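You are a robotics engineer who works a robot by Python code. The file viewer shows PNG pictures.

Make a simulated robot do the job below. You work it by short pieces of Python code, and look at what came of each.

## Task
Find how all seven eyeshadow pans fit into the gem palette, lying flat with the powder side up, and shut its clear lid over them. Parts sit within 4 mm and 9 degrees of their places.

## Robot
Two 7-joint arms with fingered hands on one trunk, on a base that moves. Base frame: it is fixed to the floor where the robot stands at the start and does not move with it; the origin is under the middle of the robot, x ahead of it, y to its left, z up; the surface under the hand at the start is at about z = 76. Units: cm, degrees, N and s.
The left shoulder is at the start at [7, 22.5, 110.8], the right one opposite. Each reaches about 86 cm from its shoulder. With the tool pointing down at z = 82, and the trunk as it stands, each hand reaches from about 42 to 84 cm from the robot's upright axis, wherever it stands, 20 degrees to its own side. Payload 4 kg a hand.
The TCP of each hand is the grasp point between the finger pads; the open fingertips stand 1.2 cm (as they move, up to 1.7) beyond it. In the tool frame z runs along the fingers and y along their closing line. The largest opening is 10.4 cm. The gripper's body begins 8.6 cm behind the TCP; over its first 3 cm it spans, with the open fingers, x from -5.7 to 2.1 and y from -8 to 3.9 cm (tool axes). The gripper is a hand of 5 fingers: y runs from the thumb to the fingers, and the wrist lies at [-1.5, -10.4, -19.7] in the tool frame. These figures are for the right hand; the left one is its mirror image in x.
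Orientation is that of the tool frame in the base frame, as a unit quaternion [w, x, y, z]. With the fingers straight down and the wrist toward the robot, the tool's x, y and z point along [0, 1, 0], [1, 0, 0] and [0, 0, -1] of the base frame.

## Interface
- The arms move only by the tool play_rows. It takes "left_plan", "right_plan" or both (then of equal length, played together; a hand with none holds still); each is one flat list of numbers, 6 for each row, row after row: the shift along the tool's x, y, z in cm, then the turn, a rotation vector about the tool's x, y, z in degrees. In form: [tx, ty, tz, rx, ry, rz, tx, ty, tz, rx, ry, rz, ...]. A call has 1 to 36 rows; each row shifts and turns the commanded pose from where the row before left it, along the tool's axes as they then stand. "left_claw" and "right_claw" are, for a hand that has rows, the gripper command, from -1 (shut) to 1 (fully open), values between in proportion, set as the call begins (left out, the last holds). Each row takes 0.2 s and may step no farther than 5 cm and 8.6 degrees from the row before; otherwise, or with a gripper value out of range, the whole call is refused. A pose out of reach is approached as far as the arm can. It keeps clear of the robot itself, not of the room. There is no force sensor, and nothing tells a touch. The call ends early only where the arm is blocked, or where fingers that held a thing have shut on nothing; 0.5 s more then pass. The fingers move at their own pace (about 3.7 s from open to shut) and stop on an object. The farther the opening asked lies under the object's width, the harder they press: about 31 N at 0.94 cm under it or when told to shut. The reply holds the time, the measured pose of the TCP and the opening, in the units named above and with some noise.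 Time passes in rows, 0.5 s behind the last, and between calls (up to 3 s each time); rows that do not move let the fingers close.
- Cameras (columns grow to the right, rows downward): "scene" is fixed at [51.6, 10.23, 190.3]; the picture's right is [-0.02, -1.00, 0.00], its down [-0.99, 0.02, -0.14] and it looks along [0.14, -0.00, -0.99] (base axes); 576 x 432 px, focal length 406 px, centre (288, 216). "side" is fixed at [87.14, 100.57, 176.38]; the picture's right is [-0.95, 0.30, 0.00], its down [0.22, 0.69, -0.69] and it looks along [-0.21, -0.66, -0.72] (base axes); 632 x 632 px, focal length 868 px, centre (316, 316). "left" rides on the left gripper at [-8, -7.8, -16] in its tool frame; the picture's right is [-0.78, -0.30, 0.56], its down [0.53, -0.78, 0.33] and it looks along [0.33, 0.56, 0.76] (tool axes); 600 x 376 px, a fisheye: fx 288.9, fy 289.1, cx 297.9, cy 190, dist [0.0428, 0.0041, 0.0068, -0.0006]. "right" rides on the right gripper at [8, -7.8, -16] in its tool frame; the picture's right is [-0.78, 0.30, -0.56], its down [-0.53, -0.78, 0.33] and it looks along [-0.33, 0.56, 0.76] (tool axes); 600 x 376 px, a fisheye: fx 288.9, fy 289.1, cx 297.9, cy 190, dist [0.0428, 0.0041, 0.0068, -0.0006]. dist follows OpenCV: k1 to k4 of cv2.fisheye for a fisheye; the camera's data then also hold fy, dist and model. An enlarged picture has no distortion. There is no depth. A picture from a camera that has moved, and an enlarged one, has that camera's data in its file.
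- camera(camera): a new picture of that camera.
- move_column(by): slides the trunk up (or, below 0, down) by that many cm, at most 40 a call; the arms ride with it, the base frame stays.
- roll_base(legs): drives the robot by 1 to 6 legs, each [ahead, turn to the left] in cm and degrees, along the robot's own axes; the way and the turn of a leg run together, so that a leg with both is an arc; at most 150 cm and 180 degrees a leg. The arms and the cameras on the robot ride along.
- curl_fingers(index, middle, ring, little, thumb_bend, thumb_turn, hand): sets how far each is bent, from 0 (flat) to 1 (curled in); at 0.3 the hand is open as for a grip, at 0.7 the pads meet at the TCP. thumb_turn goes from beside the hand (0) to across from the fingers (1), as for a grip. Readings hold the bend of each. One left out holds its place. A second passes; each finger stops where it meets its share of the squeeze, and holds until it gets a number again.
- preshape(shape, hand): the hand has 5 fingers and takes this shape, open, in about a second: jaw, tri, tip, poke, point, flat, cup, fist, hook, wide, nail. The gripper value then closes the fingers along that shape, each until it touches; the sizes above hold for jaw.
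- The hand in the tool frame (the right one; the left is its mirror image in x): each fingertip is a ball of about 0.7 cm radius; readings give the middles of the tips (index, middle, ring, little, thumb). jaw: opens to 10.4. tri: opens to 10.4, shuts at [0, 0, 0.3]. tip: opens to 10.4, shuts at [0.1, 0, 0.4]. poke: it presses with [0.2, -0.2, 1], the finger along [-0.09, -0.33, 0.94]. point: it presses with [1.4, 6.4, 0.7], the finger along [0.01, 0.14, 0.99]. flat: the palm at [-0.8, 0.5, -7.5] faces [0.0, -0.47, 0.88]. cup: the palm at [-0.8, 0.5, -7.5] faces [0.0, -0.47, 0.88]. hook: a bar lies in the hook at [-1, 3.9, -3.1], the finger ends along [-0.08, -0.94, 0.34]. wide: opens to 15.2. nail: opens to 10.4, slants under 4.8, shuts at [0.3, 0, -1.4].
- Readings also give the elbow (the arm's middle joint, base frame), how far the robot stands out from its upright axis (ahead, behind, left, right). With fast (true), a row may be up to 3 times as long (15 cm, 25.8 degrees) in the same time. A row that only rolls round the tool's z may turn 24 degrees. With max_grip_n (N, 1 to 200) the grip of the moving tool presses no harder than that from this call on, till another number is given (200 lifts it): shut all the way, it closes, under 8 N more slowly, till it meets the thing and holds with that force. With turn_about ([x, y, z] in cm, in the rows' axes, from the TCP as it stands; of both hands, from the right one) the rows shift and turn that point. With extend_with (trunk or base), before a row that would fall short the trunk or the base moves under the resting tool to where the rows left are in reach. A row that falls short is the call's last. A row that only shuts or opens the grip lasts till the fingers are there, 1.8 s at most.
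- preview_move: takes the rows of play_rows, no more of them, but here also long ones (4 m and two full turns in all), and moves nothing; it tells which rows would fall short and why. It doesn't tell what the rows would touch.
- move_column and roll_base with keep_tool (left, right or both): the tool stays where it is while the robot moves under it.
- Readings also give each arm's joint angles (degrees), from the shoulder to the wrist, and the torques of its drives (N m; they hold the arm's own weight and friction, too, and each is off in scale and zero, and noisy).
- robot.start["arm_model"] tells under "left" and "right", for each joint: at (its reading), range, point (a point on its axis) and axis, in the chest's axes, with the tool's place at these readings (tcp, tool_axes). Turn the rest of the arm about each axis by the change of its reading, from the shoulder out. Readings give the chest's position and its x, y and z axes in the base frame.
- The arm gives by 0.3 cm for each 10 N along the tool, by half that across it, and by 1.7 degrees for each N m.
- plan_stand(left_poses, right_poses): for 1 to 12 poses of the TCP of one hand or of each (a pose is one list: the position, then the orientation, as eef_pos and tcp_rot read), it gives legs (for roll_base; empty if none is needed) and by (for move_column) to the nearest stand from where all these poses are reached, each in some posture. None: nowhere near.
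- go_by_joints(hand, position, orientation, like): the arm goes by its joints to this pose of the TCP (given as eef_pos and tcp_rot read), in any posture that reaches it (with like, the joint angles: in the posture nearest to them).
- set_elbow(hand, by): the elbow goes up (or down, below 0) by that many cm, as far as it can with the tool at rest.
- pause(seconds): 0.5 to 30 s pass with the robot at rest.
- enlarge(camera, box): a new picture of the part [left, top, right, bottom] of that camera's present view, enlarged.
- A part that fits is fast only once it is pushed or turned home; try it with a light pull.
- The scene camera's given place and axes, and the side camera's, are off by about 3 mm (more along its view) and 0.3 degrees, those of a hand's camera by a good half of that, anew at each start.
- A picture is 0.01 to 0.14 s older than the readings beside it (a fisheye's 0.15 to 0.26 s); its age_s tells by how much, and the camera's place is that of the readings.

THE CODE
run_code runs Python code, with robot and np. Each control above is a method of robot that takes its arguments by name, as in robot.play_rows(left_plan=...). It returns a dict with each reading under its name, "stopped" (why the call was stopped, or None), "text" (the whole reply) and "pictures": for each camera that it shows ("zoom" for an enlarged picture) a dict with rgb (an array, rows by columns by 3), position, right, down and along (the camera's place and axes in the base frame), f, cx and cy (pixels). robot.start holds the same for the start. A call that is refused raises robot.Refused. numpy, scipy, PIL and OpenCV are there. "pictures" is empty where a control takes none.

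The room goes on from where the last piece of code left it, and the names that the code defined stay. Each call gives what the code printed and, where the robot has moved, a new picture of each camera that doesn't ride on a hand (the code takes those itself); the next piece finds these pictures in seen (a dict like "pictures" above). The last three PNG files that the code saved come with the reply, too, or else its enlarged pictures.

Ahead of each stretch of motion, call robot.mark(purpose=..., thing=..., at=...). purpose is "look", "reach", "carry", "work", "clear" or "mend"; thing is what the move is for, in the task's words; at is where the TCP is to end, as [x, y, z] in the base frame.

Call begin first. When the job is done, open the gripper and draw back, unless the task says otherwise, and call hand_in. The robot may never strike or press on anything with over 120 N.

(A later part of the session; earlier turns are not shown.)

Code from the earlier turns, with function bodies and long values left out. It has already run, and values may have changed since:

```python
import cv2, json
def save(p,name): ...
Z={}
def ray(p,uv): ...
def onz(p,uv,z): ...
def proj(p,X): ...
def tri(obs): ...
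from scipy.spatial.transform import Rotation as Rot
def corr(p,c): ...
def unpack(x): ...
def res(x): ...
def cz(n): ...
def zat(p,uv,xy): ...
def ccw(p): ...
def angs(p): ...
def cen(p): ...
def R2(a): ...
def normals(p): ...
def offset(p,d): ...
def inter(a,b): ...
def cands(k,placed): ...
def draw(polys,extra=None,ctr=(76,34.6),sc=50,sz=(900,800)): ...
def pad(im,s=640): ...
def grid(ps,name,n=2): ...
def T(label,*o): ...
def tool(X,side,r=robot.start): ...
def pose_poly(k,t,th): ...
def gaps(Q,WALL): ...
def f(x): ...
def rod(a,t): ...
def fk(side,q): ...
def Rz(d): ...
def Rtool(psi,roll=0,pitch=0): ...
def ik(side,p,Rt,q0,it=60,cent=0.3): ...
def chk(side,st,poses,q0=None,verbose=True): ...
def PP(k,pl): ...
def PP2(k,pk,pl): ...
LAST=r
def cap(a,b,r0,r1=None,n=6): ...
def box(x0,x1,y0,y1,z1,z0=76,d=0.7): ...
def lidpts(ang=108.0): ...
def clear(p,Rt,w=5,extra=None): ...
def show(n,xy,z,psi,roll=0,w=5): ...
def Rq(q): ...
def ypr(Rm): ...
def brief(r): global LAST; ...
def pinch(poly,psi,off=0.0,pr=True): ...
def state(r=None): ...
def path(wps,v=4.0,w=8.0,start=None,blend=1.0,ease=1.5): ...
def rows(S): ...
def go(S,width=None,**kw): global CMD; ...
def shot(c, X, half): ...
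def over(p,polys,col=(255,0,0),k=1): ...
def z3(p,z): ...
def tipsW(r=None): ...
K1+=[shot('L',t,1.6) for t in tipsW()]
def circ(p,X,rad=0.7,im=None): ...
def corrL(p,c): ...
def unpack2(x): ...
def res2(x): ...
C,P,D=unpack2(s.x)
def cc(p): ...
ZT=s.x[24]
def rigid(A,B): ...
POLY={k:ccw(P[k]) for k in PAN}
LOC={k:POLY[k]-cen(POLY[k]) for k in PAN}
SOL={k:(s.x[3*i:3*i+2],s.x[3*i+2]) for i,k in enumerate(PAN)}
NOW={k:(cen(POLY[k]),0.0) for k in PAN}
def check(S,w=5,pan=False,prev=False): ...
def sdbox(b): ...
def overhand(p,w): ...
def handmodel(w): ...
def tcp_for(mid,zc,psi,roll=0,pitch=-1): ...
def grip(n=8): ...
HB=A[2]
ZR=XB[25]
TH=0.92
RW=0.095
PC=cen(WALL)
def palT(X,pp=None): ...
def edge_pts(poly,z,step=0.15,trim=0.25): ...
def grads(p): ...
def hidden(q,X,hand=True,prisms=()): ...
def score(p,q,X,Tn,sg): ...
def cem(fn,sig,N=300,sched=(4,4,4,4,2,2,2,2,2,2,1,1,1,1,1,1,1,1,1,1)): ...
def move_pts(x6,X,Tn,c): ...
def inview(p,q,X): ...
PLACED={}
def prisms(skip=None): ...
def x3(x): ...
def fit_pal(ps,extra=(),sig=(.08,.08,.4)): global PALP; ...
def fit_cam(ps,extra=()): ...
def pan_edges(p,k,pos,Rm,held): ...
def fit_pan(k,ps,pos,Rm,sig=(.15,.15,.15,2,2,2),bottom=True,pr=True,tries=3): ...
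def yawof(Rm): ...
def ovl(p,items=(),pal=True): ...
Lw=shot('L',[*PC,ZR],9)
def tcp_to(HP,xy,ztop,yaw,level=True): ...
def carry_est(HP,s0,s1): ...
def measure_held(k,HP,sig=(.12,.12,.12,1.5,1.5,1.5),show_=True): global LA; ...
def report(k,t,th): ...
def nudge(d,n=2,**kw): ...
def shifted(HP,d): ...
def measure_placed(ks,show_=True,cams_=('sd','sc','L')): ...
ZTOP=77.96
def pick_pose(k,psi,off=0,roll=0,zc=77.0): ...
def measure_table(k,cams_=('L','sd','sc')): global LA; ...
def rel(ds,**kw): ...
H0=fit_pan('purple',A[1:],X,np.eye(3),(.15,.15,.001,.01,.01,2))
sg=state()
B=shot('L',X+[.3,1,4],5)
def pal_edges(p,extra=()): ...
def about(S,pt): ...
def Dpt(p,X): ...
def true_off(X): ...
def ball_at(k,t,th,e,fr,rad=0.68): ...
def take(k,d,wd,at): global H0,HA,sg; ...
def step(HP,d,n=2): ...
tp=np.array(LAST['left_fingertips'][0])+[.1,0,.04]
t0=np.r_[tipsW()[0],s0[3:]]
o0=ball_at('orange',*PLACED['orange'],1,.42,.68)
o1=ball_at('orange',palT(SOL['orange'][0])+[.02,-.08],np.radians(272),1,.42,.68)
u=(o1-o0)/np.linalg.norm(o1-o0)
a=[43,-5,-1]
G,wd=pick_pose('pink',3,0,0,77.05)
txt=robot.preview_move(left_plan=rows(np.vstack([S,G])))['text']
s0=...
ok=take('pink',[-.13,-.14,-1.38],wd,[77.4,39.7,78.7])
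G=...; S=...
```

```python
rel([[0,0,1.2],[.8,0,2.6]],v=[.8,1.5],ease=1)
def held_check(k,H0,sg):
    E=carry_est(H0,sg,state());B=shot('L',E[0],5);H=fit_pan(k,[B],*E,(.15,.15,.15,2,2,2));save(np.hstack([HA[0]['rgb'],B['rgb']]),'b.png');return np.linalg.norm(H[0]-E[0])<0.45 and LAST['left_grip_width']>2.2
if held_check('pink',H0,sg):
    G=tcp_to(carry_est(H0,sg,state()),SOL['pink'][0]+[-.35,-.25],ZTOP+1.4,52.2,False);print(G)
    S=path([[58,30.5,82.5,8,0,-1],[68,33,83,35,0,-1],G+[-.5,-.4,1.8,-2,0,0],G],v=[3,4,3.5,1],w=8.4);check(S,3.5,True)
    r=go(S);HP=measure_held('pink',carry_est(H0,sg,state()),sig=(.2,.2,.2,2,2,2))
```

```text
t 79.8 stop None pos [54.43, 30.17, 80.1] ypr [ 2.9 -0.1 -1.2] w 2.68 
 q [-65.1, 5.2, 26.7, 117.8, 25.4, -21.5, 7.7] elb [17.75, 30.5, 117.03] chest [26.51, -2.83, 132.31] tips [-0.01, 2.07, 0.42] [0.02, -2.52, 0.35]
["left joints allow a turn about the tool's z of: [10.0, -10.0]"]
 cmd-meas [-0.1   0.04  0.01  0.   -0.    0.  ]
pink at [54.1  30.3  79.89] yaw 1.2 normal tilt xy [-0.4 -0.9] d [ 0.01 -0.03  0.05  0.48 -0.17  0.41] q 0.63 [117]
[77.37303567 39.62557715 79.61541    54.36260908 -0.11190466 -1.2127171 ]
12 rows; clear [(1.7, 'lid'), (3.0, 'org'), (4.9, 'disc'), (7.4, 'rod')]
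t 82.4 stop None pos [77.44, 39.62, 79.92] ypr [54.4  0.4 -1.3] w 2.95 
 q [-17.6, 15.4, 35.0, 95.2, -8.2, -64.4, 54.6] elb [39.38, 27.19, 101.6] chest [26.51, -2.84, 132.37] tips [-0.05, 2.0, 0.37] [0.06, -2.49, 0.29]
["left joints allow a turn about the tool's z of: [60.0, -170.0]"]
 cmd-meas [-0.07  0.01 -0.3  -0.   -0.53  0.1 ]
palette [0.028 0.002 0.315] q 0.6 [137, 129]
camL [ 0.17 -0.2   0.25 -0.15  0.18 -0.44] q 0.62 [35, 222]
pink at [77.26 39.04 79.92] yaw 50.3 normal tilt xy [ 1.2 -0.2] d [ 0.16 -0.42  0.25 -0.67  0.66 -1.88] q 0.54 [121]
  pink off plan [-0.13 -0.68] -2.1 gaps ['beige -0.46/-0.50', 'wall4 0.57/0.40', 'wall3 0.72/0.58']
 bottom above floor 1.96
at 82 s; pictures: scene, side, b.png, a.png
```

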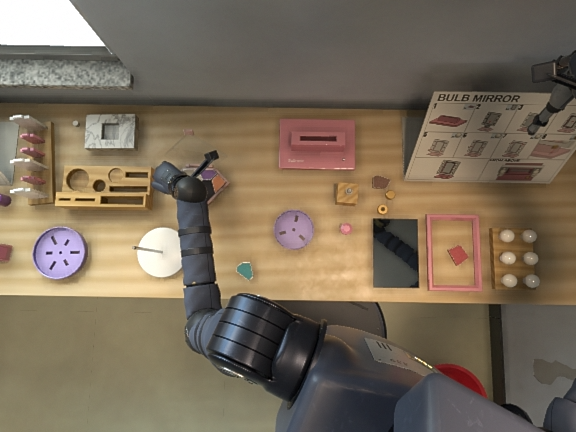

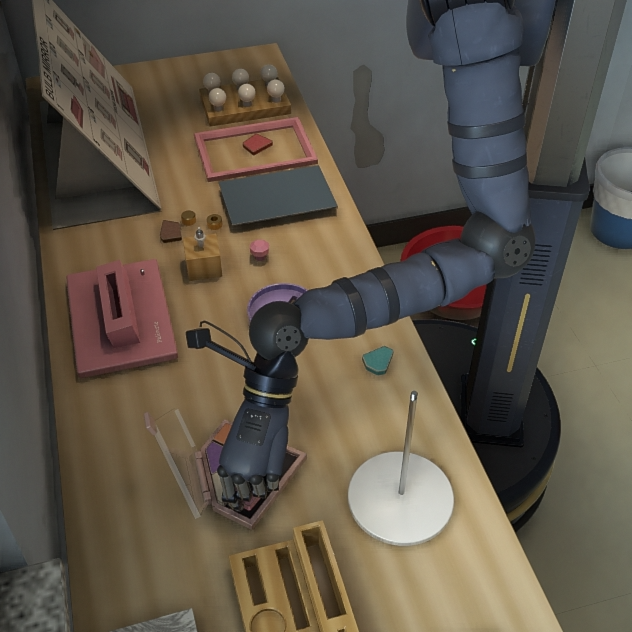

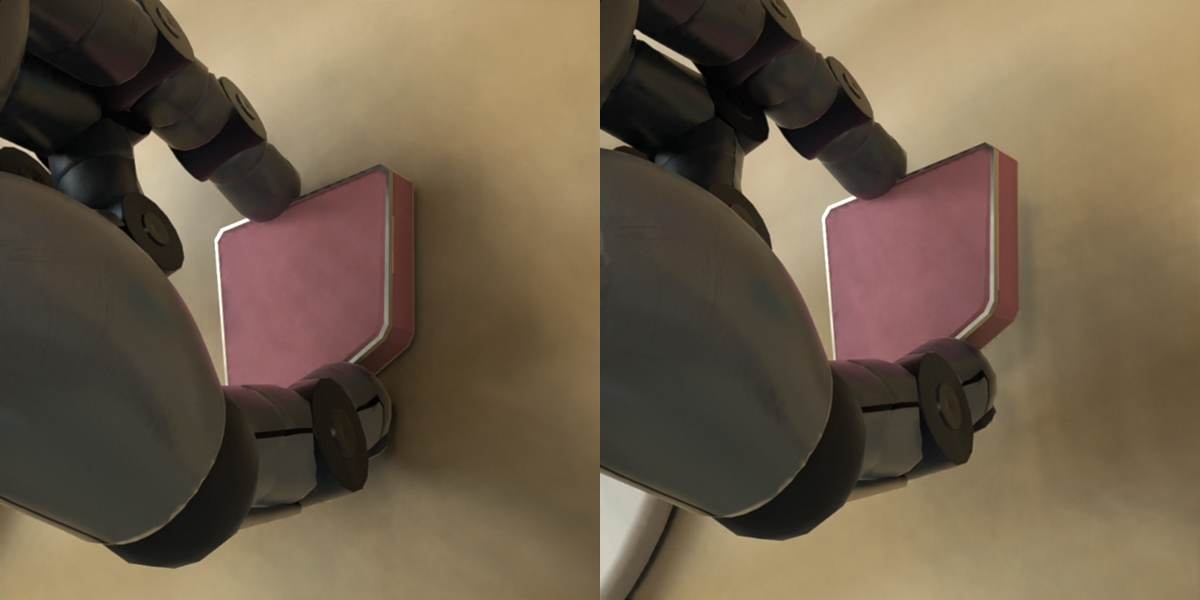

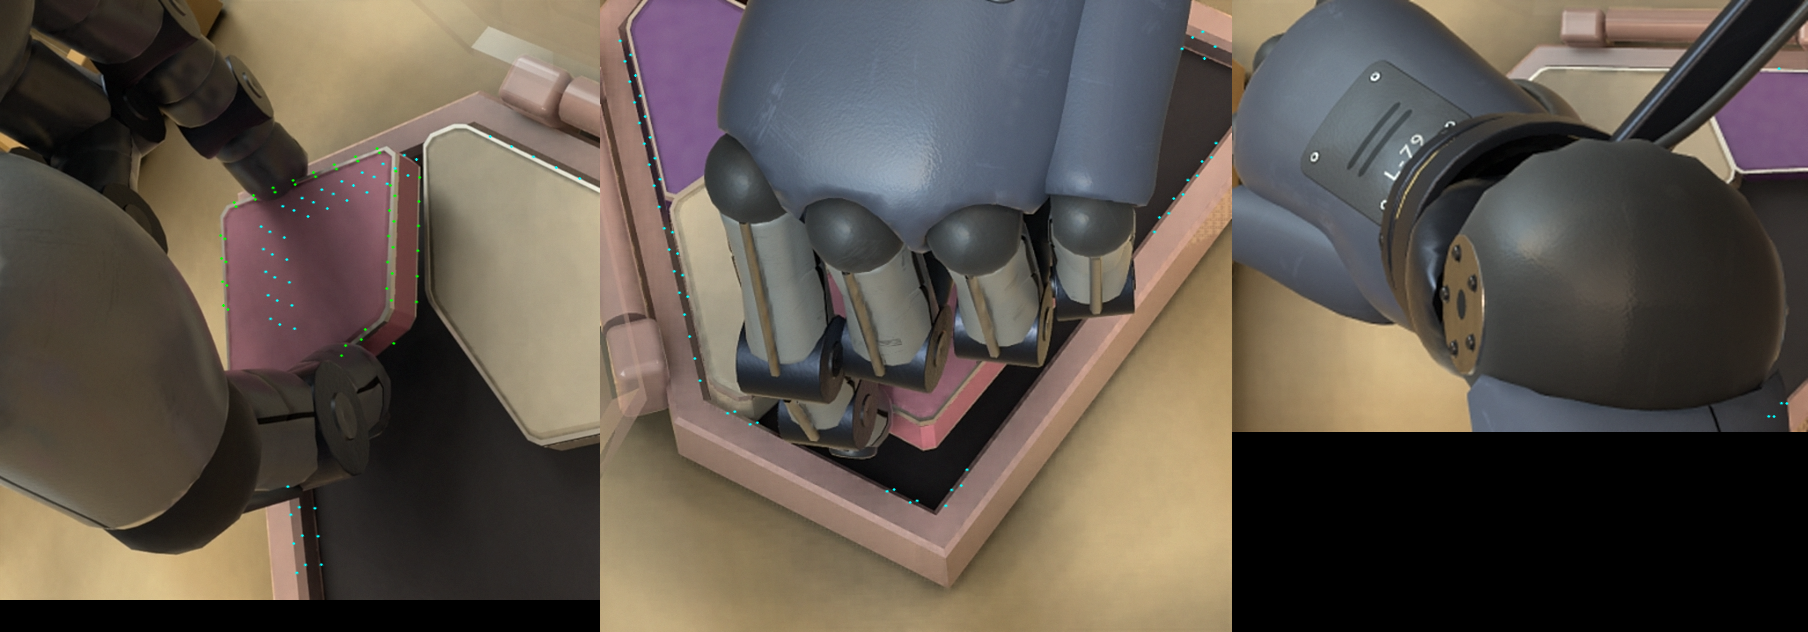

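```python
PALP=np.array([.02,-.012,.142])
def hidden(q,X,hand=True,prisms=()):
    o=q['position'];d=X-o;Ln=np.linalg.norm(d,axis=1);d=d/Ln[:,None];h=np.zeros(len(X),bool)
    if hand:
        s=state();tp_=LAST['left_fingertips'];S_=handmodel(tp_[0][1]-tp_[4][1]-1.6);cur=(S_[:,0]>0.55)&(S_[:,2]>-6.5);S_[cur,1]-=.45
        Cn=S_[:,:3]@Rtool(*s[3:]).T+s[:3]-o;ok=np.linalg.norm(Cn,axis=1)>7.5;Cn=Cn[ok];rr=S_[ok,3]+(0.1 if q['cam']=='L' else -0.1)
        t=d@Cn.T;h|=((((Cn**2).sum(1)-t**2)<rr**2)&(t>0)&(t<Ln[:,None]+0.3)).any(1)
    for poly,z0,z1 in prisms:
        n=normals(poly);hh=(n*poly).sum(1)
        for z in np.linspace(z0,z1,4):
            Y=o+d*((z-o[2])/d[:,2])[:,None];h|=((Y[:,:2]@n.T<hh+0.03).all(1))&(z>X[:,2]+0.03)
    return h
ZTOP=77.95
def scene_edges(p,extra=()):
    X,Tn=pal_edges(p,extra);q=cc(p)
    for k,(t,th) in PLACED.items():
        if k in LOOSE: continue
        a,b=pan_edges(p,k,np.r_[t,ZTOP],Rz(np.degrees(th)),False)
        if len(a): kk=~hidden(q,a,False,extra);X=np.vstack([X,a[kk]]);Tn=np.vstack([Tn,b[kk]])
    return X,Tn
LOOSE=set()
def fit_cam(ps,extra=()):
    for p in ps:p.pop('D',None)
    E=[(p,cc(p),*scene_edges(p,extra)) for p in ps];E=[e for e in E if len(e[2])];c=E[0][1]['position']
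    mu,sc_=max((cem(lambda x,sg:sum(score(p,q,*move_pts(x,X,Tn,c),sg) for p,q,X,Tn in E),np.array([.15,.15,.15,.25,.25,.25])) for _ in range(2)),key=lambda a:a[1])
    for p in ps:p['D']=-mu
    print('camL',(-mu).round(2),'q',round(sc_/sum(len(e[2]) for e in E),2),[len(e[2]) for e in E])
def measure_held(k,HP,sig=(.12,.12,.12,1.5,1.5,1.5),show_=True,pal=False):
    pos,Rm=HP;X=pos-[0,0,.3];ex=[(pose_poly(k,pos[:2],np.radians(yawof(Rm))),pos[2]-TH,pos[2])]
    A=[shot('L',X,5),shot('sd',X,6),shot('sc',X,6)];Lw=shot('L',[*PC,ZR],9)
    if pal:fit_pal([shot('sd',[*PC,ZR],9),shot('sc',[*PC,ZR],9)],ex)
    fit_cam([A[0],Lw],ex);HP=fit_pan(k,A,pos,Rm,sig)
    if show_:save(np.hstack([pad(ovl(p,[(k,*HP)]+[(n,np.r_[v[0],ZTOP],Rz(np.degrees(v[1]))) for n,v in PLACED.items()],False),632)[:,:p['rgb'].shape[1]] for p in A]),'a.png')
    report(k,HP[0][:2],np.radians(yawof(HP[1])));tw=np.array([Dpt(A[0],x) for x in tipsW()]);u=tw[0]-tw[1];u/=np.linalg.norm(u)
    print(' above floor',round(HP[0][2]-ZTOP,2),'tips z',tw[:,2].round(2),'centroid left of pinch line',round(np.cross(u,HP[0]-tw.mean(0))[2],2))
    global LA;LA=A+[Lw]
    return HP
PLACED['beige']=(np.array([79.07,36.12]),np.radians(186.1))
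HP=measure_held('pink',(np.array([77.2,39.3,79.6]),Rz(52)),sig=(.2,.2,.2,2,2,2));HP=measure_held('pink',HP)
```

```text
camL [ 0.11 -0.13  0.03 -0.15  0.31 -0.44] q 0.65 [156, 723]
pink at [77.16 39.07 79.77] yaw 50.0 normal tilt xy [1.  0.3] d [-0.04 -0.23  0.17 -0.31  1.01 -1.99] q 0.53 [129, 7]
  pink off plan [-0.24 -0.63] -2.2 gaps ['beige -0.34/-0.41', 'wall4 0.47/0.28', 'wall3 0.77/0.62']
 above floor 1.82 tips z [79.59 79.6 ] centroid left of pinch line 0.07
camL [ 0.11 -0.12  0.03 -0.16  0.32 -0.44] q 0.66 [163, 722]
pink at [77.15 39.06 79.78] yaw 50.0 normal tilt xy [1.  0.3] d [-0.   -0.01  0.01 -0.01 -0.06  0.02] q 0.53 [134, 4]
  pink off plan [-0.24 -0.64] -2.2 gaps ['beige -0.35/-0.41', 'wall4 0.47/0.29', 'wall3 0.78/0.63']
 above floor 1.83 tips z [79.59 79.6 ] centroid left of pinch line 0.07
at 82 s; pictures: a.png
```

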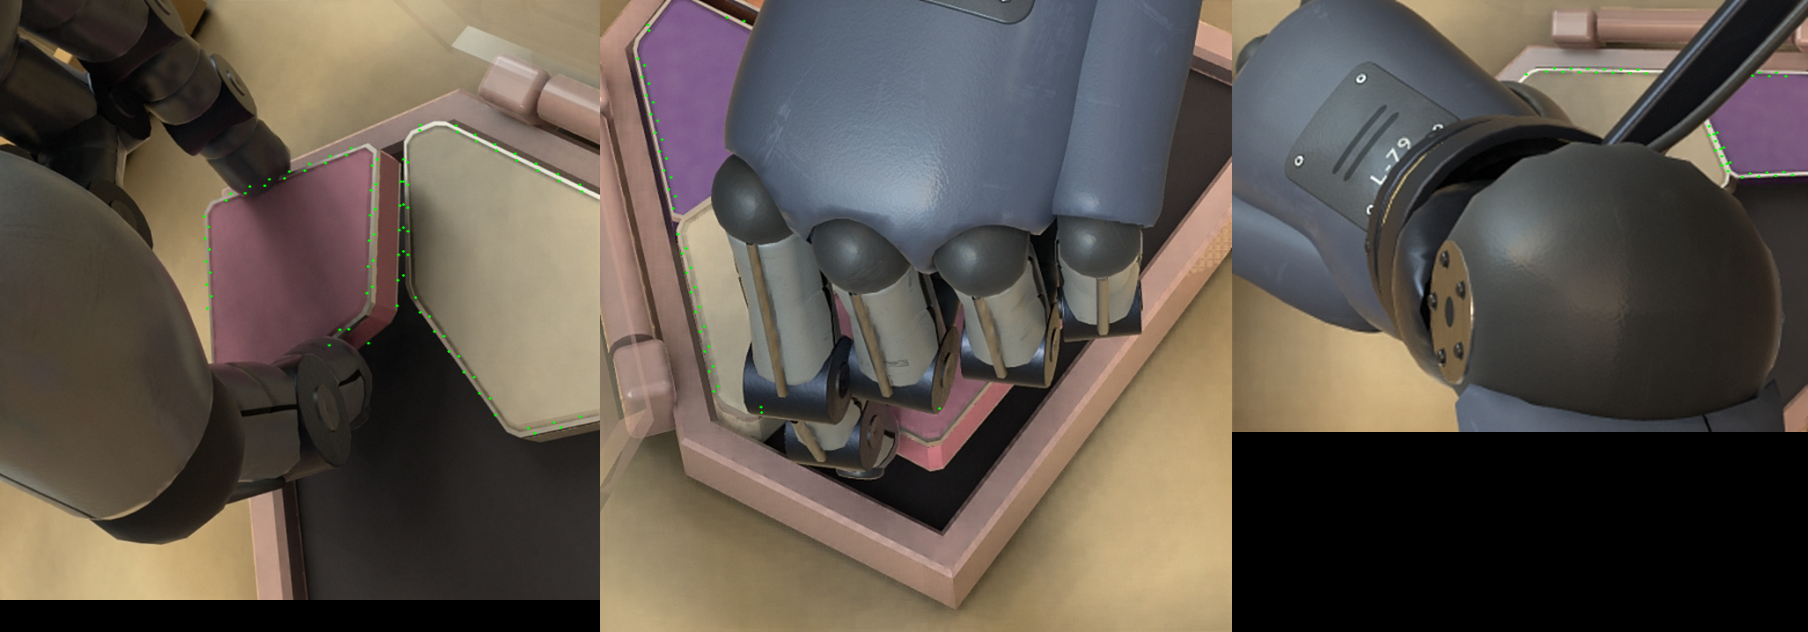

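```python
HUE={'pink':(345,22,.2),'teal':(168,25,.25),'brown':(14,16,.25),'red':(0,16,.35),'orange':(19,12,.4),'purple':(282,28,.25),'beige':(42,18,.12)}
def hue_ok(p,q,X,k):
    if 'hsv' not in p:p['hsv']=cv2.cvtColor(cv2.GaussianBlur(p['rgb'],(0,0),1).astype('f4')/255,cv2.COLOR_RGB2HSV)
    uv=proj(q,X).astype(int);H,W_=p['rgb'].shape[:2];v=p['hsv'][np.clip(uv[:,1],0,H-1),np.clip(uv[:,0],0,W_-1)];h,tol,sm=HUE[k]
    return (abs((v[:,0]-h+180)%360-180)<tol)&(v[:,1]>sm)
def pan_edges(p,k,pos,Rm,held):
    q=cc(p);o=[]
    for poly,z,near in((LOC[k],0,0),(offset(LOC[k],-RW),0,0))+(((LOC[k],-TH,1),) if held else ()):
        X,Tn,Nn=edge_pts(poly,z);X=X@Rm.T+pos;Tn=Tn@Rm.T;Nn=Nn@Rm.T;kk=inview(p,q,X)
        kk&=~hidden(q,X) if p['cam']=='L' else hue_ok(p,q,X+[0,0,.35] if near else X-.25*Nn,k)
        if near:d=X-q['position'];kk&=((d*Nn).sum(1)/np.linalg.norm(d,axis=1)<-0.1)&~hidden(q,X,False,prisms(k))
        o.append((X[kk],Tn[kk]))
    return np.vstack([a for a,b in o]),np.vstack([b for a,b in o])
HP=measure_held('pink',HP,sig=(.2,.2,.2,2,2,2));HP=measure_held('pink',HP)
```

```text
camL [ 0.11 -0.12  0.03 -0.16  0.32 -0.44] q 0.66 [163, 722]
pink at [77.2  39.32 79.33] yaw 50.5 normal tilt xy [ 1.9 -2.2] d [ 0.05  0.26 -0.45  2.47  0.98  0.47] q 0.53 [134, 18]
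  pink off plan [-0.19 -0.38] -1.7 gaps ['beige -0.15/-0.19', 'wall4 0.29/0.14', 'wall3 0.54/0.43']
 above floor 1.38 tips z [79.59 79.59] centroid left of pinch line 0.19
camL [ 0.11 -0.12  0.04 -0.18  0.33 -0.45] q 0.66 [158, 721]
pink at [77.2  39.33 79.34] yaw 50.6 normal tilt xy [ 2.2 -2. ] d [ 0.    0.01  0.   -0.18  0.29  0.09] q 0.52 [128, 49]
  pink off plan [-0.19 -0.37] -1.6 gaps ['beige -0.15/-0.18', 'wall4 0.28/0.14', 'wall3 0.54/0.42']
 above floor 1.39 tips z [79.59 79.6 ] centroid left of pinch line 0.19
at 82 s; pictures: a.png
```

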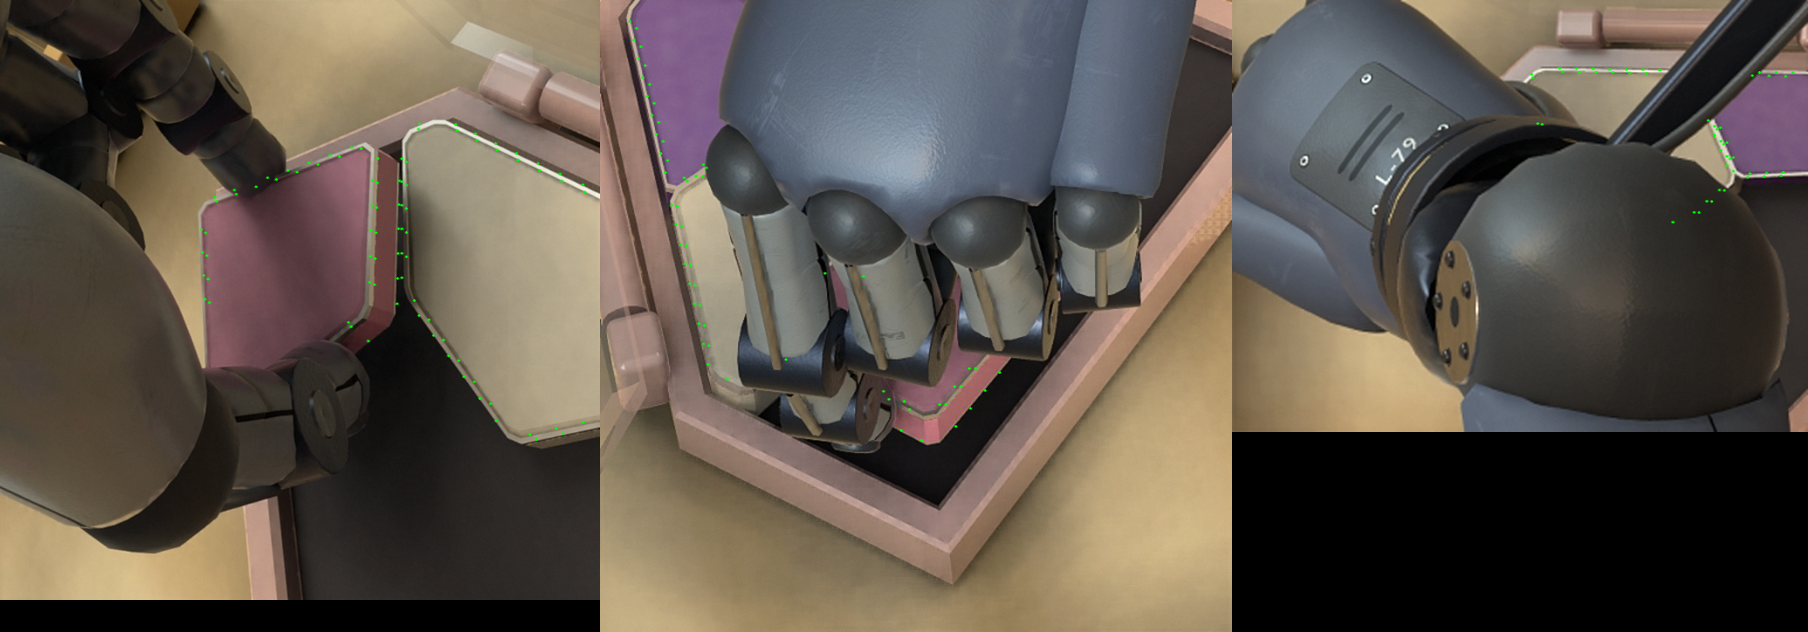

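```python
A=LA[:2]
for dz in(0,.15,.3,.45):
    d=(cc(A[0])['position']-HP[0]);d=d/d[2]*dz
    H=fit_pan('pink',A,HP[0]+d,Rz(51),(.06,.06,.05,1.5,1.5,1.5))
pL=shot('L',HP[0],3.2);pL['D']=A[0]['D'];pS=shot('sd',HP[0]+[0,1,0],3)
save(np.hstack([pad(ovl(p,[('pink',*HP)],False)) for p in(pL,pS)]),'a.png')
```

```text
pink at [77.2  39.33 79.33] yaw 50.5 normal tilt xy [ 2.1 -1.9] d [-0.    0.   -0.    1.91  2.09 -0.47] q 0.52 [129, 50]
pink at [77.2  39.32 79.34] yaw 50.5 normal tilt xy [ 2.  -1.8] d [-0.02  0.1  -0.14  1.77  2.   -0.46] q 0.53 [130, 37]
pink at [77.18 39.16 79.6 ] yaw 51.5 normal tilt xy [ 2.9 -1.7] d [-0.06  0.04 -0.03  1.67  2.87  0.46] q 0.51 [132, 8]
pink at [77.16 39.07 79.77] yaw 50.2 normal tilt xy [1.1 0.3] d [-0.1   0.05 -0.01 -0.32  1.14 -0.75] q 0.51 [137, 16]
at 82 s; pictures: a.png
```

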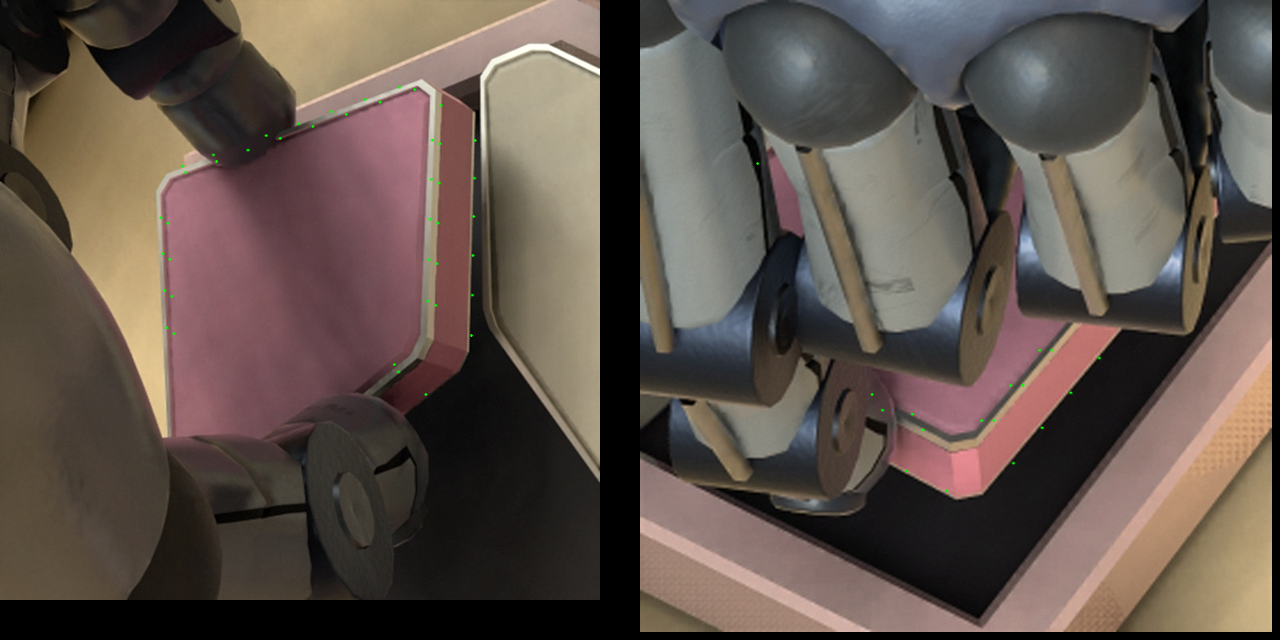

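```python
PROF=np.array([0,.095,.11,.08,.92,.0]) # outline offset, rim width, band, powder depth, height, bottom inset
def prof_pts(p,k,pos,Rm,held,vis=True):
    q=cc(p);X,Tn,Nn=edge_pts(LOC[k],0,.18);X=X@Rm.T+pos;Tn=Tn@Rm.T;Nn=Nn@Rm.T;d=X-q['position'];fc=(d*Nn).sum(1)/np.linalg.norm(d,axis=1);o=[]
    top=inview(p,q,X);bot=inview(p,q,X-[0,0,.9])&(fc<-.15)
    if vis:
        top&=~hidden(q,X) if p['cam']=='L' else hue_ok(p,q,X-.3*Nn,k)
        bot&=(~hidden(q,X-[0,0,.9]) if p['cam']=='L' else hue_ok(p,q,X-[0,0,.55],k))&~hidden(q,X-[0,0,.9],False,prisms(k))
    for typ,kk in enumerate((top,top,top&(fc<-.3)&held,top&(fc>.3),bot&held)):o.append((X[kk],Tn[kk],Nn[kk],np.full(kk.sum(),typ)))
    return [np.concatenate([a[i] for a in o]) for i in range(4)]
def apply_prof(X,Nn,ty,pr,up=np.array([0,0,1.])):
    pr=np.atleast_2d(pr);z_=0*pr[:,0]
    dn=np.c_[pr[:,0],pr[:,0]-pr[:,1],pr[:,0],pr[:,0]-pr[:,1],pr[:,0]-pr[:,5]][:,ty];dz=np.c_[z_,z_,pr[:,2],pr[:,3],pr[:,4]][:,ty]
    return X+dn[...,None]*Nn-dz[...,None]*up
for n in Z:
    if n.split('_')[-1] in('sc','sd','L'):Z[n]['cam']=n.split('_')[-1]
for k in('pink','teal','orange','brown','red'):
    pos=np.r_[cen(POLY[k]),ZT];ps=[Z[k+'_'+c] for c in('sc','sd','L') if k+'_'+c in Z];E=[(p,cc(p),*prof_pts(p,k,pos,np.eye(3),True,False)) for p in ps]
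    def fn(x,sg):
        t=0
        for i,(p,q,X,Tn,Nn,ty) in enumerate(E):
            Y=apply_prof(X,Nn,ty,PROF+x[:,:6]);Y[...,:2]+=x[:,None,6+2*i:8+2*i];t=t+score(p,q,Y,Tn,sg)
        return t
    mu,s_=max((cem(fn,np.r_[.02,.02,.02,.02,.06,.03,[.025]*2*len(E)],400,(1,)*25) for _ in range(3)),key=lambda a:a[1]);print(k,(PROF+mu[:6]).round(3),mu[6:].round(2),round(s_/sum(len(e[2]) for e in E),2))
```

```text
pink [0.016 0.001 0.127 0.016 0.987 0.013] [-0.01  0.01 -0.01 -0.02  0.01 -0.01] 0.65
teal [ 0.013  0.081  0.132  0.012  0.881 -0.002] [-0.02  0.01 -0.01 -0.02 -0.   -0.05] 0.73
orange [ 0.024  0.078  0.133 -0.007  0.869 -0.007] [-0.    0.    0.   -0.03  0.03 -0.03] 0.68
brown [0.023 0.083 0.141 0.014 0.909 0.008] [ 0.01 -0.01  0.01 -0.05] 0.67
red [0.001 0.003 0.15  0.011 0.911 0.013] [ 0.01  0.04  0.02 -0.01] 0.73
at 82 s; pictures: none, as the robot has not moved
```

```python
PROF=np.array([.015,.085,.13,.08,.89,0])
def pan_edges(p,k,pos,Rm,held):
    X,Tn,Nn,ty=prof_pts(p,k,pos,Rm,bool(held));kk=ty!=3
    if not kk.any():return np.zeros((0,3)),np.zeros((0,3))
    return apply_prof(X[kk],Nn[kk],ty[kk],PROF,Rm[:,2])[0],Tn[kk]
A=[pL,pS]
for dz in(0,.15,.3):
    d=(cc(A[0])['position']-HP[0]);d=d/d[2]*dz
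    H=fit_pan('pink',A,HP[0]+d,Rz(51),(.08,.08,.08,1.5,1.5,1.5))
    if dz==.15:H1=H
save(np.hstack([pad(ovl(p,[('pink',*H1)],False)) for p in(pL,pS)]),'a.png')
```

```text
pink at [77.13 39.3  79.44] yaw 49.9 normal tilt xy [ 0.8 -0.7] d [-0.07 -0.03  0.11  0.67  0.8  -1.13] q 0.52 [128, 58]
pink at [77.13 39.3  79.44] yaw 49.9 normal tilt xy [ 0.7 -0.7] d [-0.09  0.07 -0.04  0.69  0.75 -1.13] q 0.54 [130, 41]
pink at [77.14 39.22 79.51] yaw 49.6 normal tilt xy [-0.2  1.2] d [-0.09  0.1  -0.12 -1.18 -0.26 -1.39] q 0.55 [136, 10]
at 82 s; pictures: a.png
```

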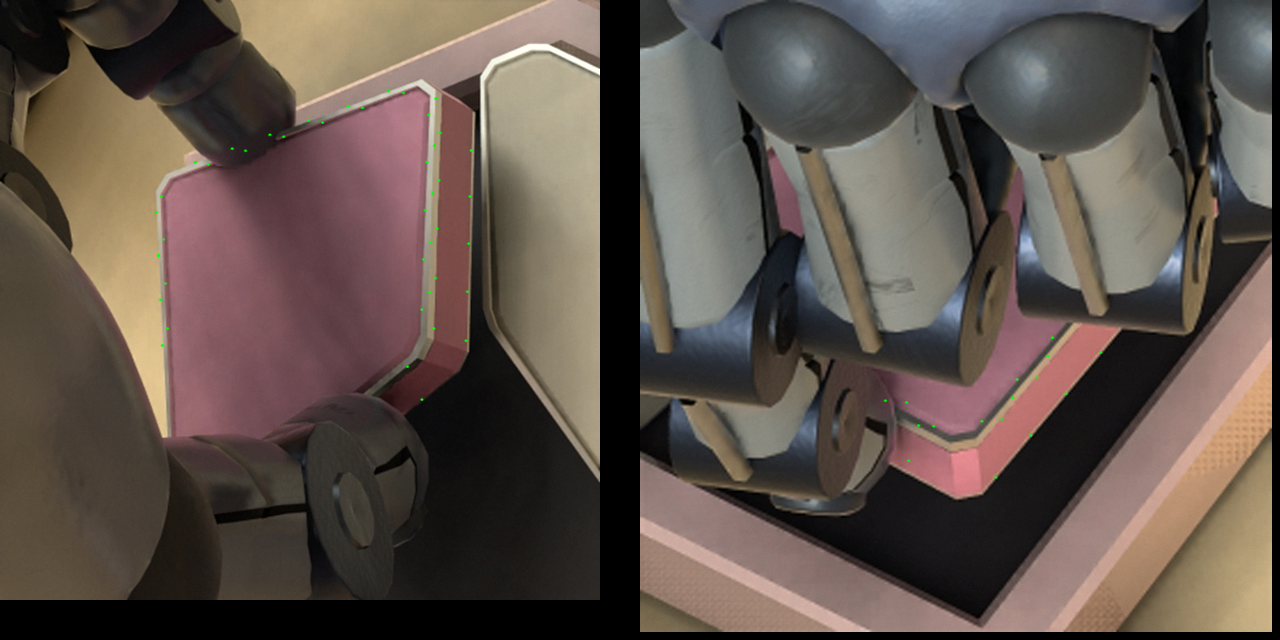

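```python
HP=(np.array([77.17,39.31,79.40]),Rz(50.3))
HP=measure_held('pink',step(HP,[.17,.34,-.4,1.9],2));HP=measure_held('pink',HP)
```

```text
t 83.3 stop None pos [77.55, 39.92, 79.36] ypr [56.2  0.3 -1.5] w 2.95 
 q [-16.4, 15.2, 35.2, 93.5, -9.5, -64.4, 55.8] elb [40.09, 26.87, 101.59] chest [26.5, -2.83, 132.37] tips [-0.05, 2.0, 0.37] [0.02, -2.57, 0.29]
["left joints allow a turn about the tool's z of: [60.0, -160.0]"]
 cmd-meas [0.06 0.04 0.16 0.09 0.1  0.15]
camL [ 0.05 -0.03 -0.13 -0.11 -0.11 -0.1 ] q 0.68 [134, 650]
pink at [77.37 39.69 78.88] yaw 52.1 normal tilt xy [ 0.2 -0.7] d [ 0.02  0.05 -0.12  0.73  0.18 -0.11] q 0.57 [129, 37]
  pink off plan [-0.02 -0.01] -0.1 gaps ['beige 0.06/0.11', 'wall4 0.07/0.05', 'wall3 0.10/0.09']
 above floor 0.93 tips z [78.88 78.85] centroid left of pinch line 0.14
camL [ 0.05 -0.02 -0.13 -0.13 -0.09 -0.1 ] q 0.68 [133, 649]
pink at [77.37 39.69 78.87] yaw 52.2 normal tilt xy [ 0.3 -0.6] d [ 0.   -0.   -0.   -0.08  0.09  0.07] q 0.55 [128, 54]
  pink off plan [-0.02 -0.01] -0.1 gaps ['beige 0.06/0.11', 'wall4 0.07/0.05', 'wall3 0.10/0.09']
 above floor 0.92 tips z [78.88 78.84] centroid left of pinch line 0.14
at 83 s; pictures: scene, side, a.png
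```

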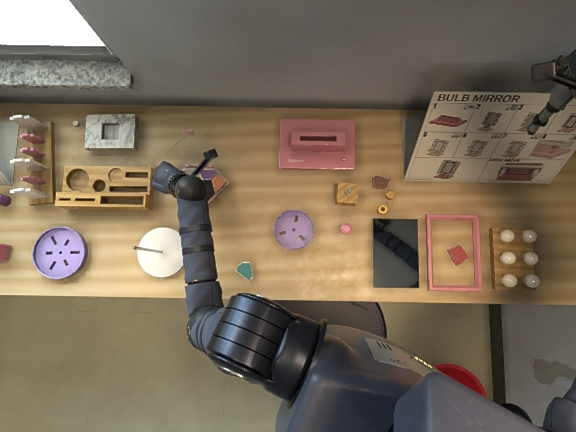

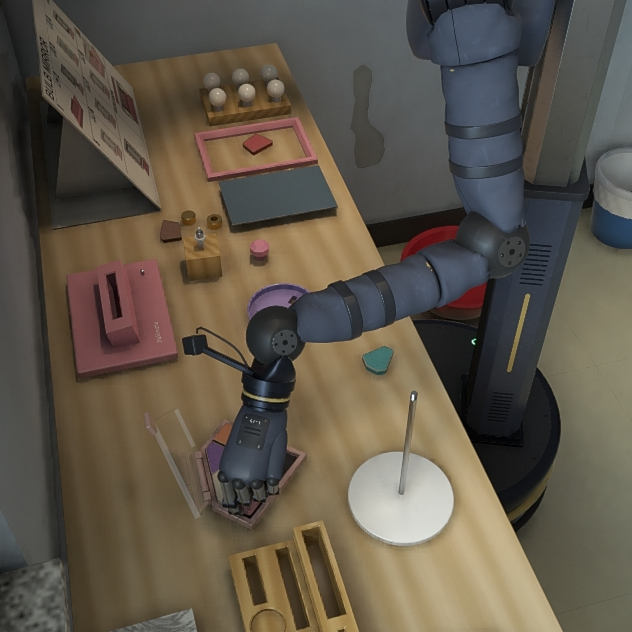

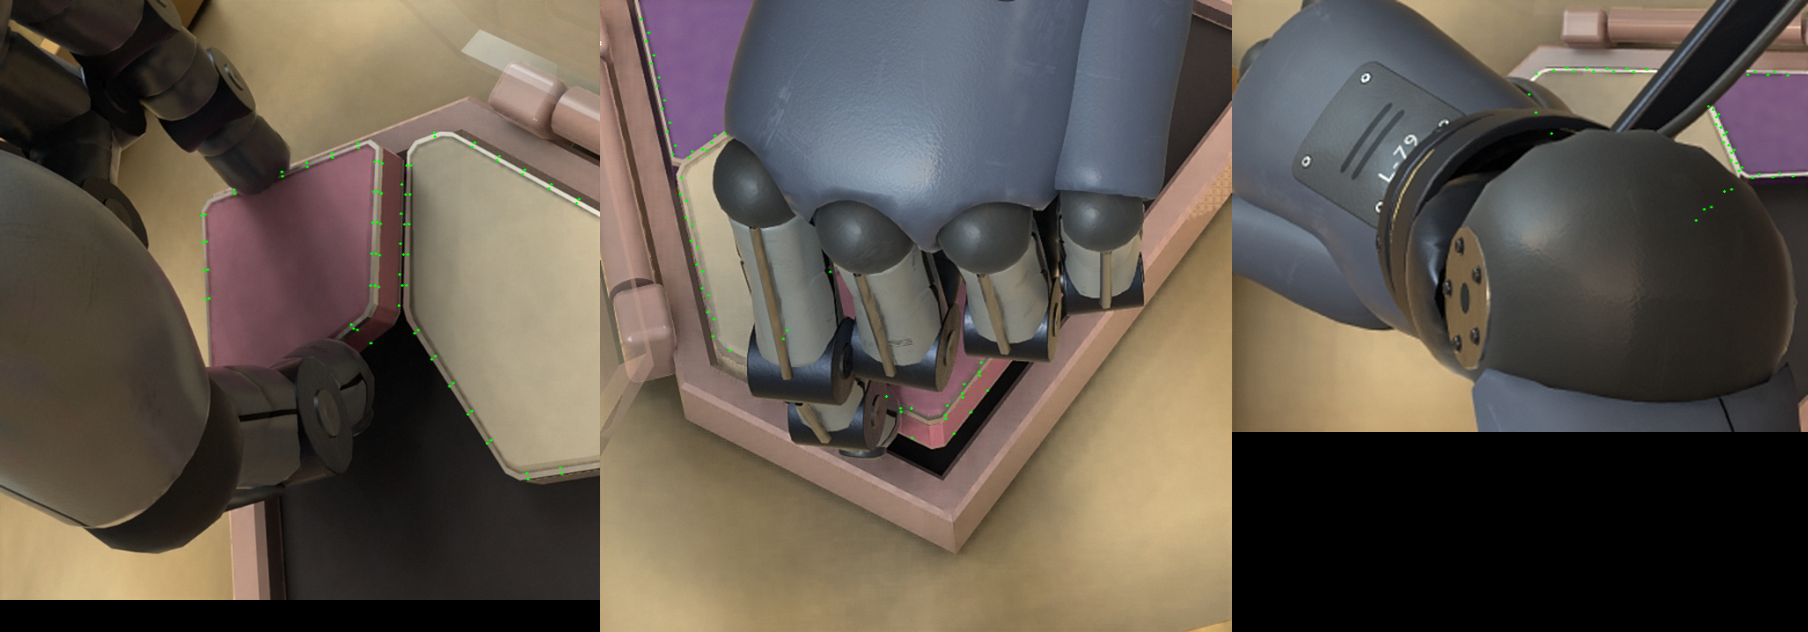

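```python
HP=measure_held('pink',step(HP,[0,0.0,-.62,0,0,-1.5],2),show_=False)
if HP[0][2]<ZTOP+.5:
    robot.mark(purpose="clear",thing="pink eyeshadow pan",at=(state()[:3]+[-1,0,3]).round(1).tolist())
    r=nudge([0,0,0],1,width=4.1)
HP=measure_held('pink',(np.r_[HP[0][:2],ZTOP],Rz(52.2)))
```

```text
t 84.1 stop None pos [77.52, 40.03, 78.66] ypr [56.2 -0.1 -2.5] w 2.95 
 q [-16.5, 14.4, 35.0, 92.5, -11.3, -62.0, 57.0] elb [39.62, 26.14, 101.6] chest [26.5, -2.84, 132.37] tips [-0.05, 2.0, 0.37] [0.02, -2.57, 0.29]
["left joints allow a turn about the tool's z of: [70.0, -160.0]"]
 cmd-meas [ 0.03 -0.11  0.08  0.01  0.39 -0.42]
camL [ 0.18  0.11  0.27 -0.36  0.16 -0.07] q 0.69 [139, 654]
pink at [77.32 39.77 78.34] yaw 53.7 normal tilt xy [-0.5 -1.1] d [-0.06  0.07  0.1  -0.79 -0.    1.49] q 0.5 [115, 52]
  pink off plan [-0.07  0.07] 1.4 gaps ['beige 0.13/0.26', 'wall4 -0.07/0.03', 'wall3 0.02/0.12']
 above floor 0.39 tips z [78.57 78.48] centroid left of pinch line 0.15
t 85.6 stop None pos [77.52, 40.02, 78.67] ypr [56.3 -0.  -2.6] w 4.05 
 q [-16.5, 14.4, 35.0, 92.6, -11.3, -62.0, 57.1] elb [39.62, 26.14, 101.6] chest [26.5, -2.83, 132.37] tips [-0.08, 2.6, 0.36] [0.08, -2.93, 0.38]
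["left joints allow a turn about the tool's z of: [70.0, -160.0]"]
 cmd-meas [ 0.    0.01 -0.01 -0.11 -0.03  0.11]
camL [ 0.09  0.07  0.05 -0.16 -0.27 -0.05] q 0.67 [140, 651]
pink at [77.35 39.71 77.96] yaw 52.4 normal tilt xy [0.2 0.5] d [ 0.03 -0.06  0.01 -0.5   0.23  0.25] q 0.57 [128, 23]
  pink off plan [-0.04  0.01] 0.2 gaps ['beige 0.08/0.15', 'wall4 0.03/0.04', 'wall3 0.09/0.10']
 above floor 0.01 tips z [78.44 78.16] centroid left of pinch line 0.09
at 86 s; pictures: scene, side, a.png
```

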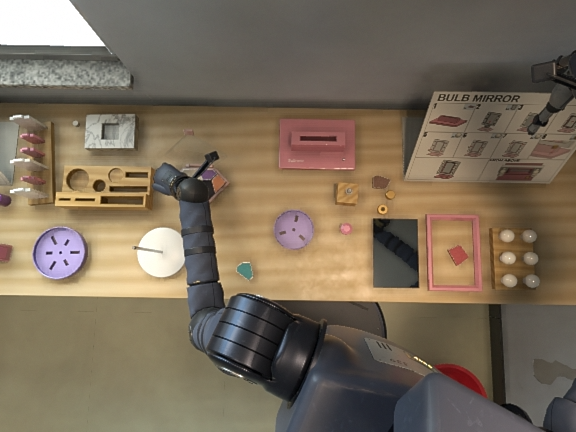

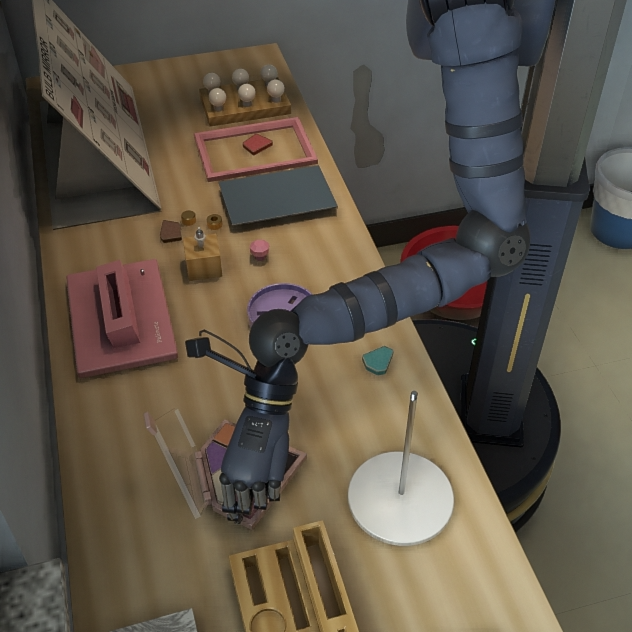

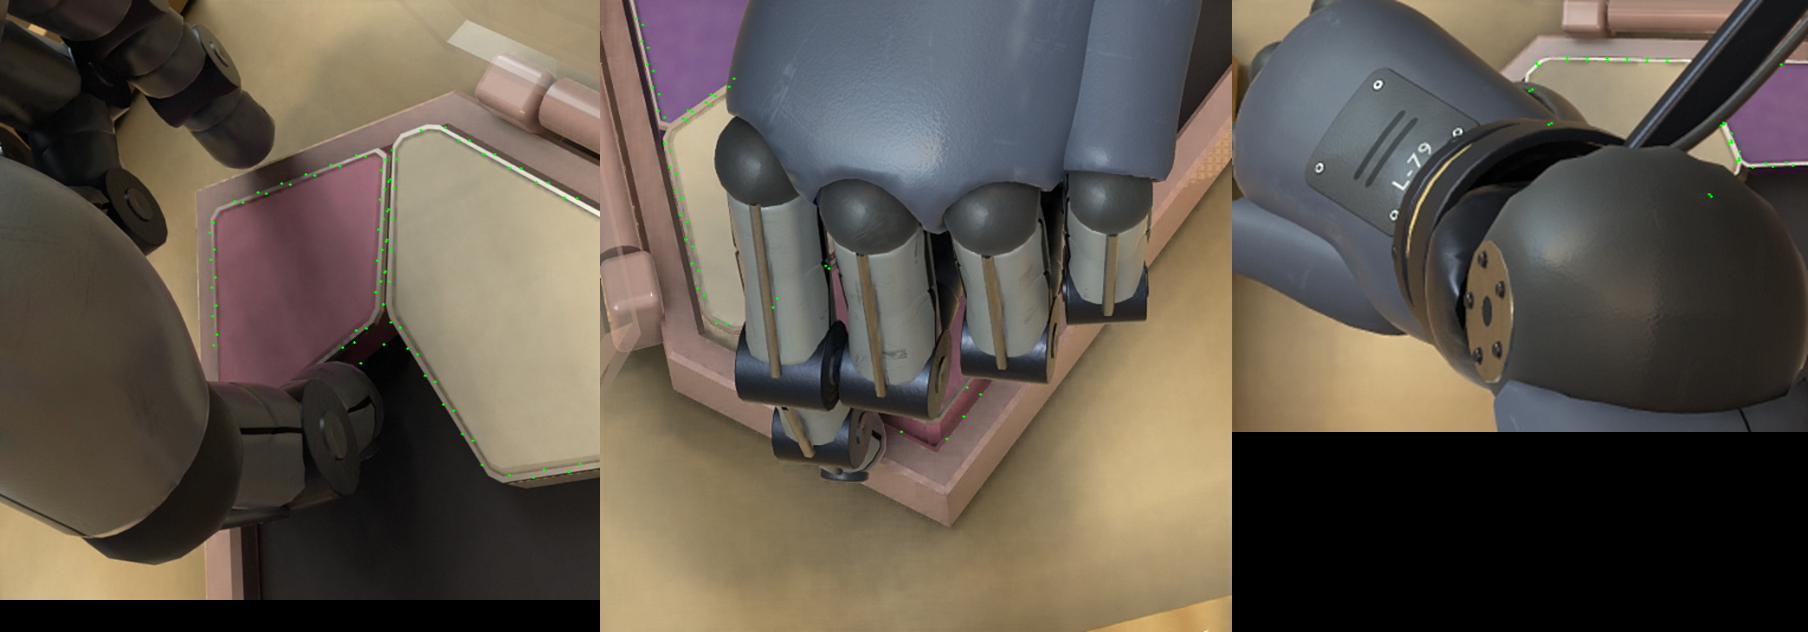

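```python
PLACED['pink']=(HP[0][:2],np.radians(yawof(HP[1])))
MT=[]
for p in(HB,B,HA[0],LA[0],pL,K1[0],Z['brown_L1'],Lw):
    s=p['state'];Ac=np.array([p['right'],p['down'],p['along']]).T;MT.append((Ac.T@(s[:3]-p['position']),Ac.T@Rtool(*s[3:])))
MP=np.mean([a for a,b in MT],0);MR=Rot.from_matrix([b for a,b in MT]).mean().as_matrix();print(np.array([a for a,b in MT]).std(0))
def tcp_true(p):
    q=cc(p);Ac=np.array([q['right'],q['down'],q['along']]).T;Rc=Rot.from_rotvec(np.radians(C['L'][3:])).as_matrix()
    return np.r_[q['position']+Ac@Rc.T@(MP-C['L'][:3]),ypr(Ac@Rc.T@MR)]
def locate(k):
    X=np.r_[NOW[k][0],ZT];Rm=Rz(np.degrees(NOW[k][1]));ps=[shot('L',X+[0,0,.5],5)];E=[(ps[0],cc(ps[0]),*pan_edges(ps[0],k,X,Rm,True))]
    full=robot.camera(camera='left')['pictures']['left'];uv=proj(full,[*PC,ZR])
    if 30<uv[0]<570 and 20<uv[1]<356 and (np.r_[PC,ZR]-full['position'])@full['along']>0:
        p=shot('L',[*PC,ZR],9);e=scene_edges(p)
        if len(e[0])>20:E.append((p,cc(p),e[0][::2],e[1][::2]))
    c=E[0][1]['position'];o=[]
    for _ in range(3):
        mu,sc_=cem(lambda x,sg:sum(score(p,q,*move_pts(x,X_,Tn,c),sg) for p,q,X_,Tn in E)*0.35,np.array([.12,.12,.12,.2,.2,.2]));ps[0]['D']=-mu;o.append(tcp_true(ps[0]))
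    print('true tcp',np.round(o,2).tolist(),len(E));F=[shot(c_,X,5) for c_ in('sd','sc')]
    try:fit_pan(k,F,X,Rm,(.15,.15,.001,.01,.01,1.5),tries=1)
    except Exception as e:print('hidden from fixed cameras')
    s=np.mean(o,0);tw=np.array(LAST['left_fingertips'])[[0,4]]@Rtool(*s[3:]).T+s[:3]
    save(np.hstack([pad(circ(p,tw,im=ovl(p,[(k,X,Rm)],False)),632)[:,:p['rgb'].shape[1]] for p in ps+F]),'a.png');return s
G,wd=pick_pose('teal',40,0,0,77.12);s0=state()
S=path([s0+[-.1,-.1,1.8,0,0,0],[72,35,83,50,0,-1],G+[1,1,4.5,0,0,0],G+[0,0,1.7,0,0,0]],v=[1.2,3,4,2],w=8.4,ease=1.2);check(S,6.3)
txt=robot.preview_move(left_plan=rows(np.vstack([S,G])))['text'];print(txt.split('left fingertips')[0])
if 'every row' in txt:
    robot.mark(purpose="reach",thing="teal eyeshadow pan",at=G[:3].round(1).tolist())
    r=go(S,width=wd+1.2);measure_placed(['pink','beige'],False,('sd','sc','L'));st=locate('teal');print(G)
```

```text
[0.10805165 0.18644923 0.03793458]
  index edge 5 at 0.84/1.94 angle -2.4;  thumb edge 2 at 1.05/1.61 angle -3.0; width 5.03
13 rows; clear [(2.3, 'lid'), (2.4, 'org'), (8.8, 'disc'), (9.2, 'dish')]
every row is in reach

t 88.7 stop None pos [52.09, 21.36, 79.1] ypr [40.1  0.2 -0.9] w 6.46 
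 q [-58.0, 14.6, -7.1, 124.0, -40.4, -64.7, 98.7] elb [22.34, 32.95, 113.77] chest [26.51, -2.81, 132.37] tips [-0.01, 3.89, 0.41] [-0.02, -3.86, 0.25]
["left joints allow a turn about the tool's z of: [120.0, -50.0]"]
 cmd-meas [-0.04 -0.13  0.1  -0.05 -0.18 -0.07]
palette [0.025 0.007 0.349] q 0.65 [268, 221]
camL [ 0.32 -0.14 -0.24  0.25 -0.19  0.01] q 0.68 [409, 762]
pink at [77.36 39.73 77.95] yaw 52.0 normal tilt xy [0.2 0.2] d [ 0.01  0.02 -0.01 -0.16  0.16 -0.47] q 0.66 [232, 188, 190]
  pink off plan [-0.02  0.  ] -0.5 gaps ['beige 0.10/0.14', 'wall4 0.07/0.03', 'wall3 0.10/0.06']
camL [ 0.35 -0.17 -0.2   0.36 -0.   -0.01] q 0.69 [472, 764]
beige at [79.08 36.1  77.96] yaw 186.5 normal tilt xy [-0.7  0.1] d [ 0.01 -0.02 -0.   -0.12 -0.69  0.39] q 0.6 [175, 171, 206]
  beige off plan [0.07 0.01] 0.1 gaps ['purple -0.01/0.01', 'pink 0.13/0.15', 'wall2 0.01/0.01', 'wall3 0.02/0.02']
true tcp [[52.38, 21.14, 79.18, 39.98, 0.36, -1.13], [52.38, 21.13, 79.19, 39.98, 0.36, -1.13], [52.38, 21.13, 79.19, 39.98, 0.36, -1.13]] 2
teal at [52.24 21.32 77.02] yaw 0.3 normal tilt xy [-0. -0.] d [-0.02 -0.01  0.    0.   -0.    0.33] q 0.66 [73, 28]
[52.05405955 21.22571822 77.49994212 40.          0.         -1.        ]
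at 89 s; pictures: scene, side, a.png
```

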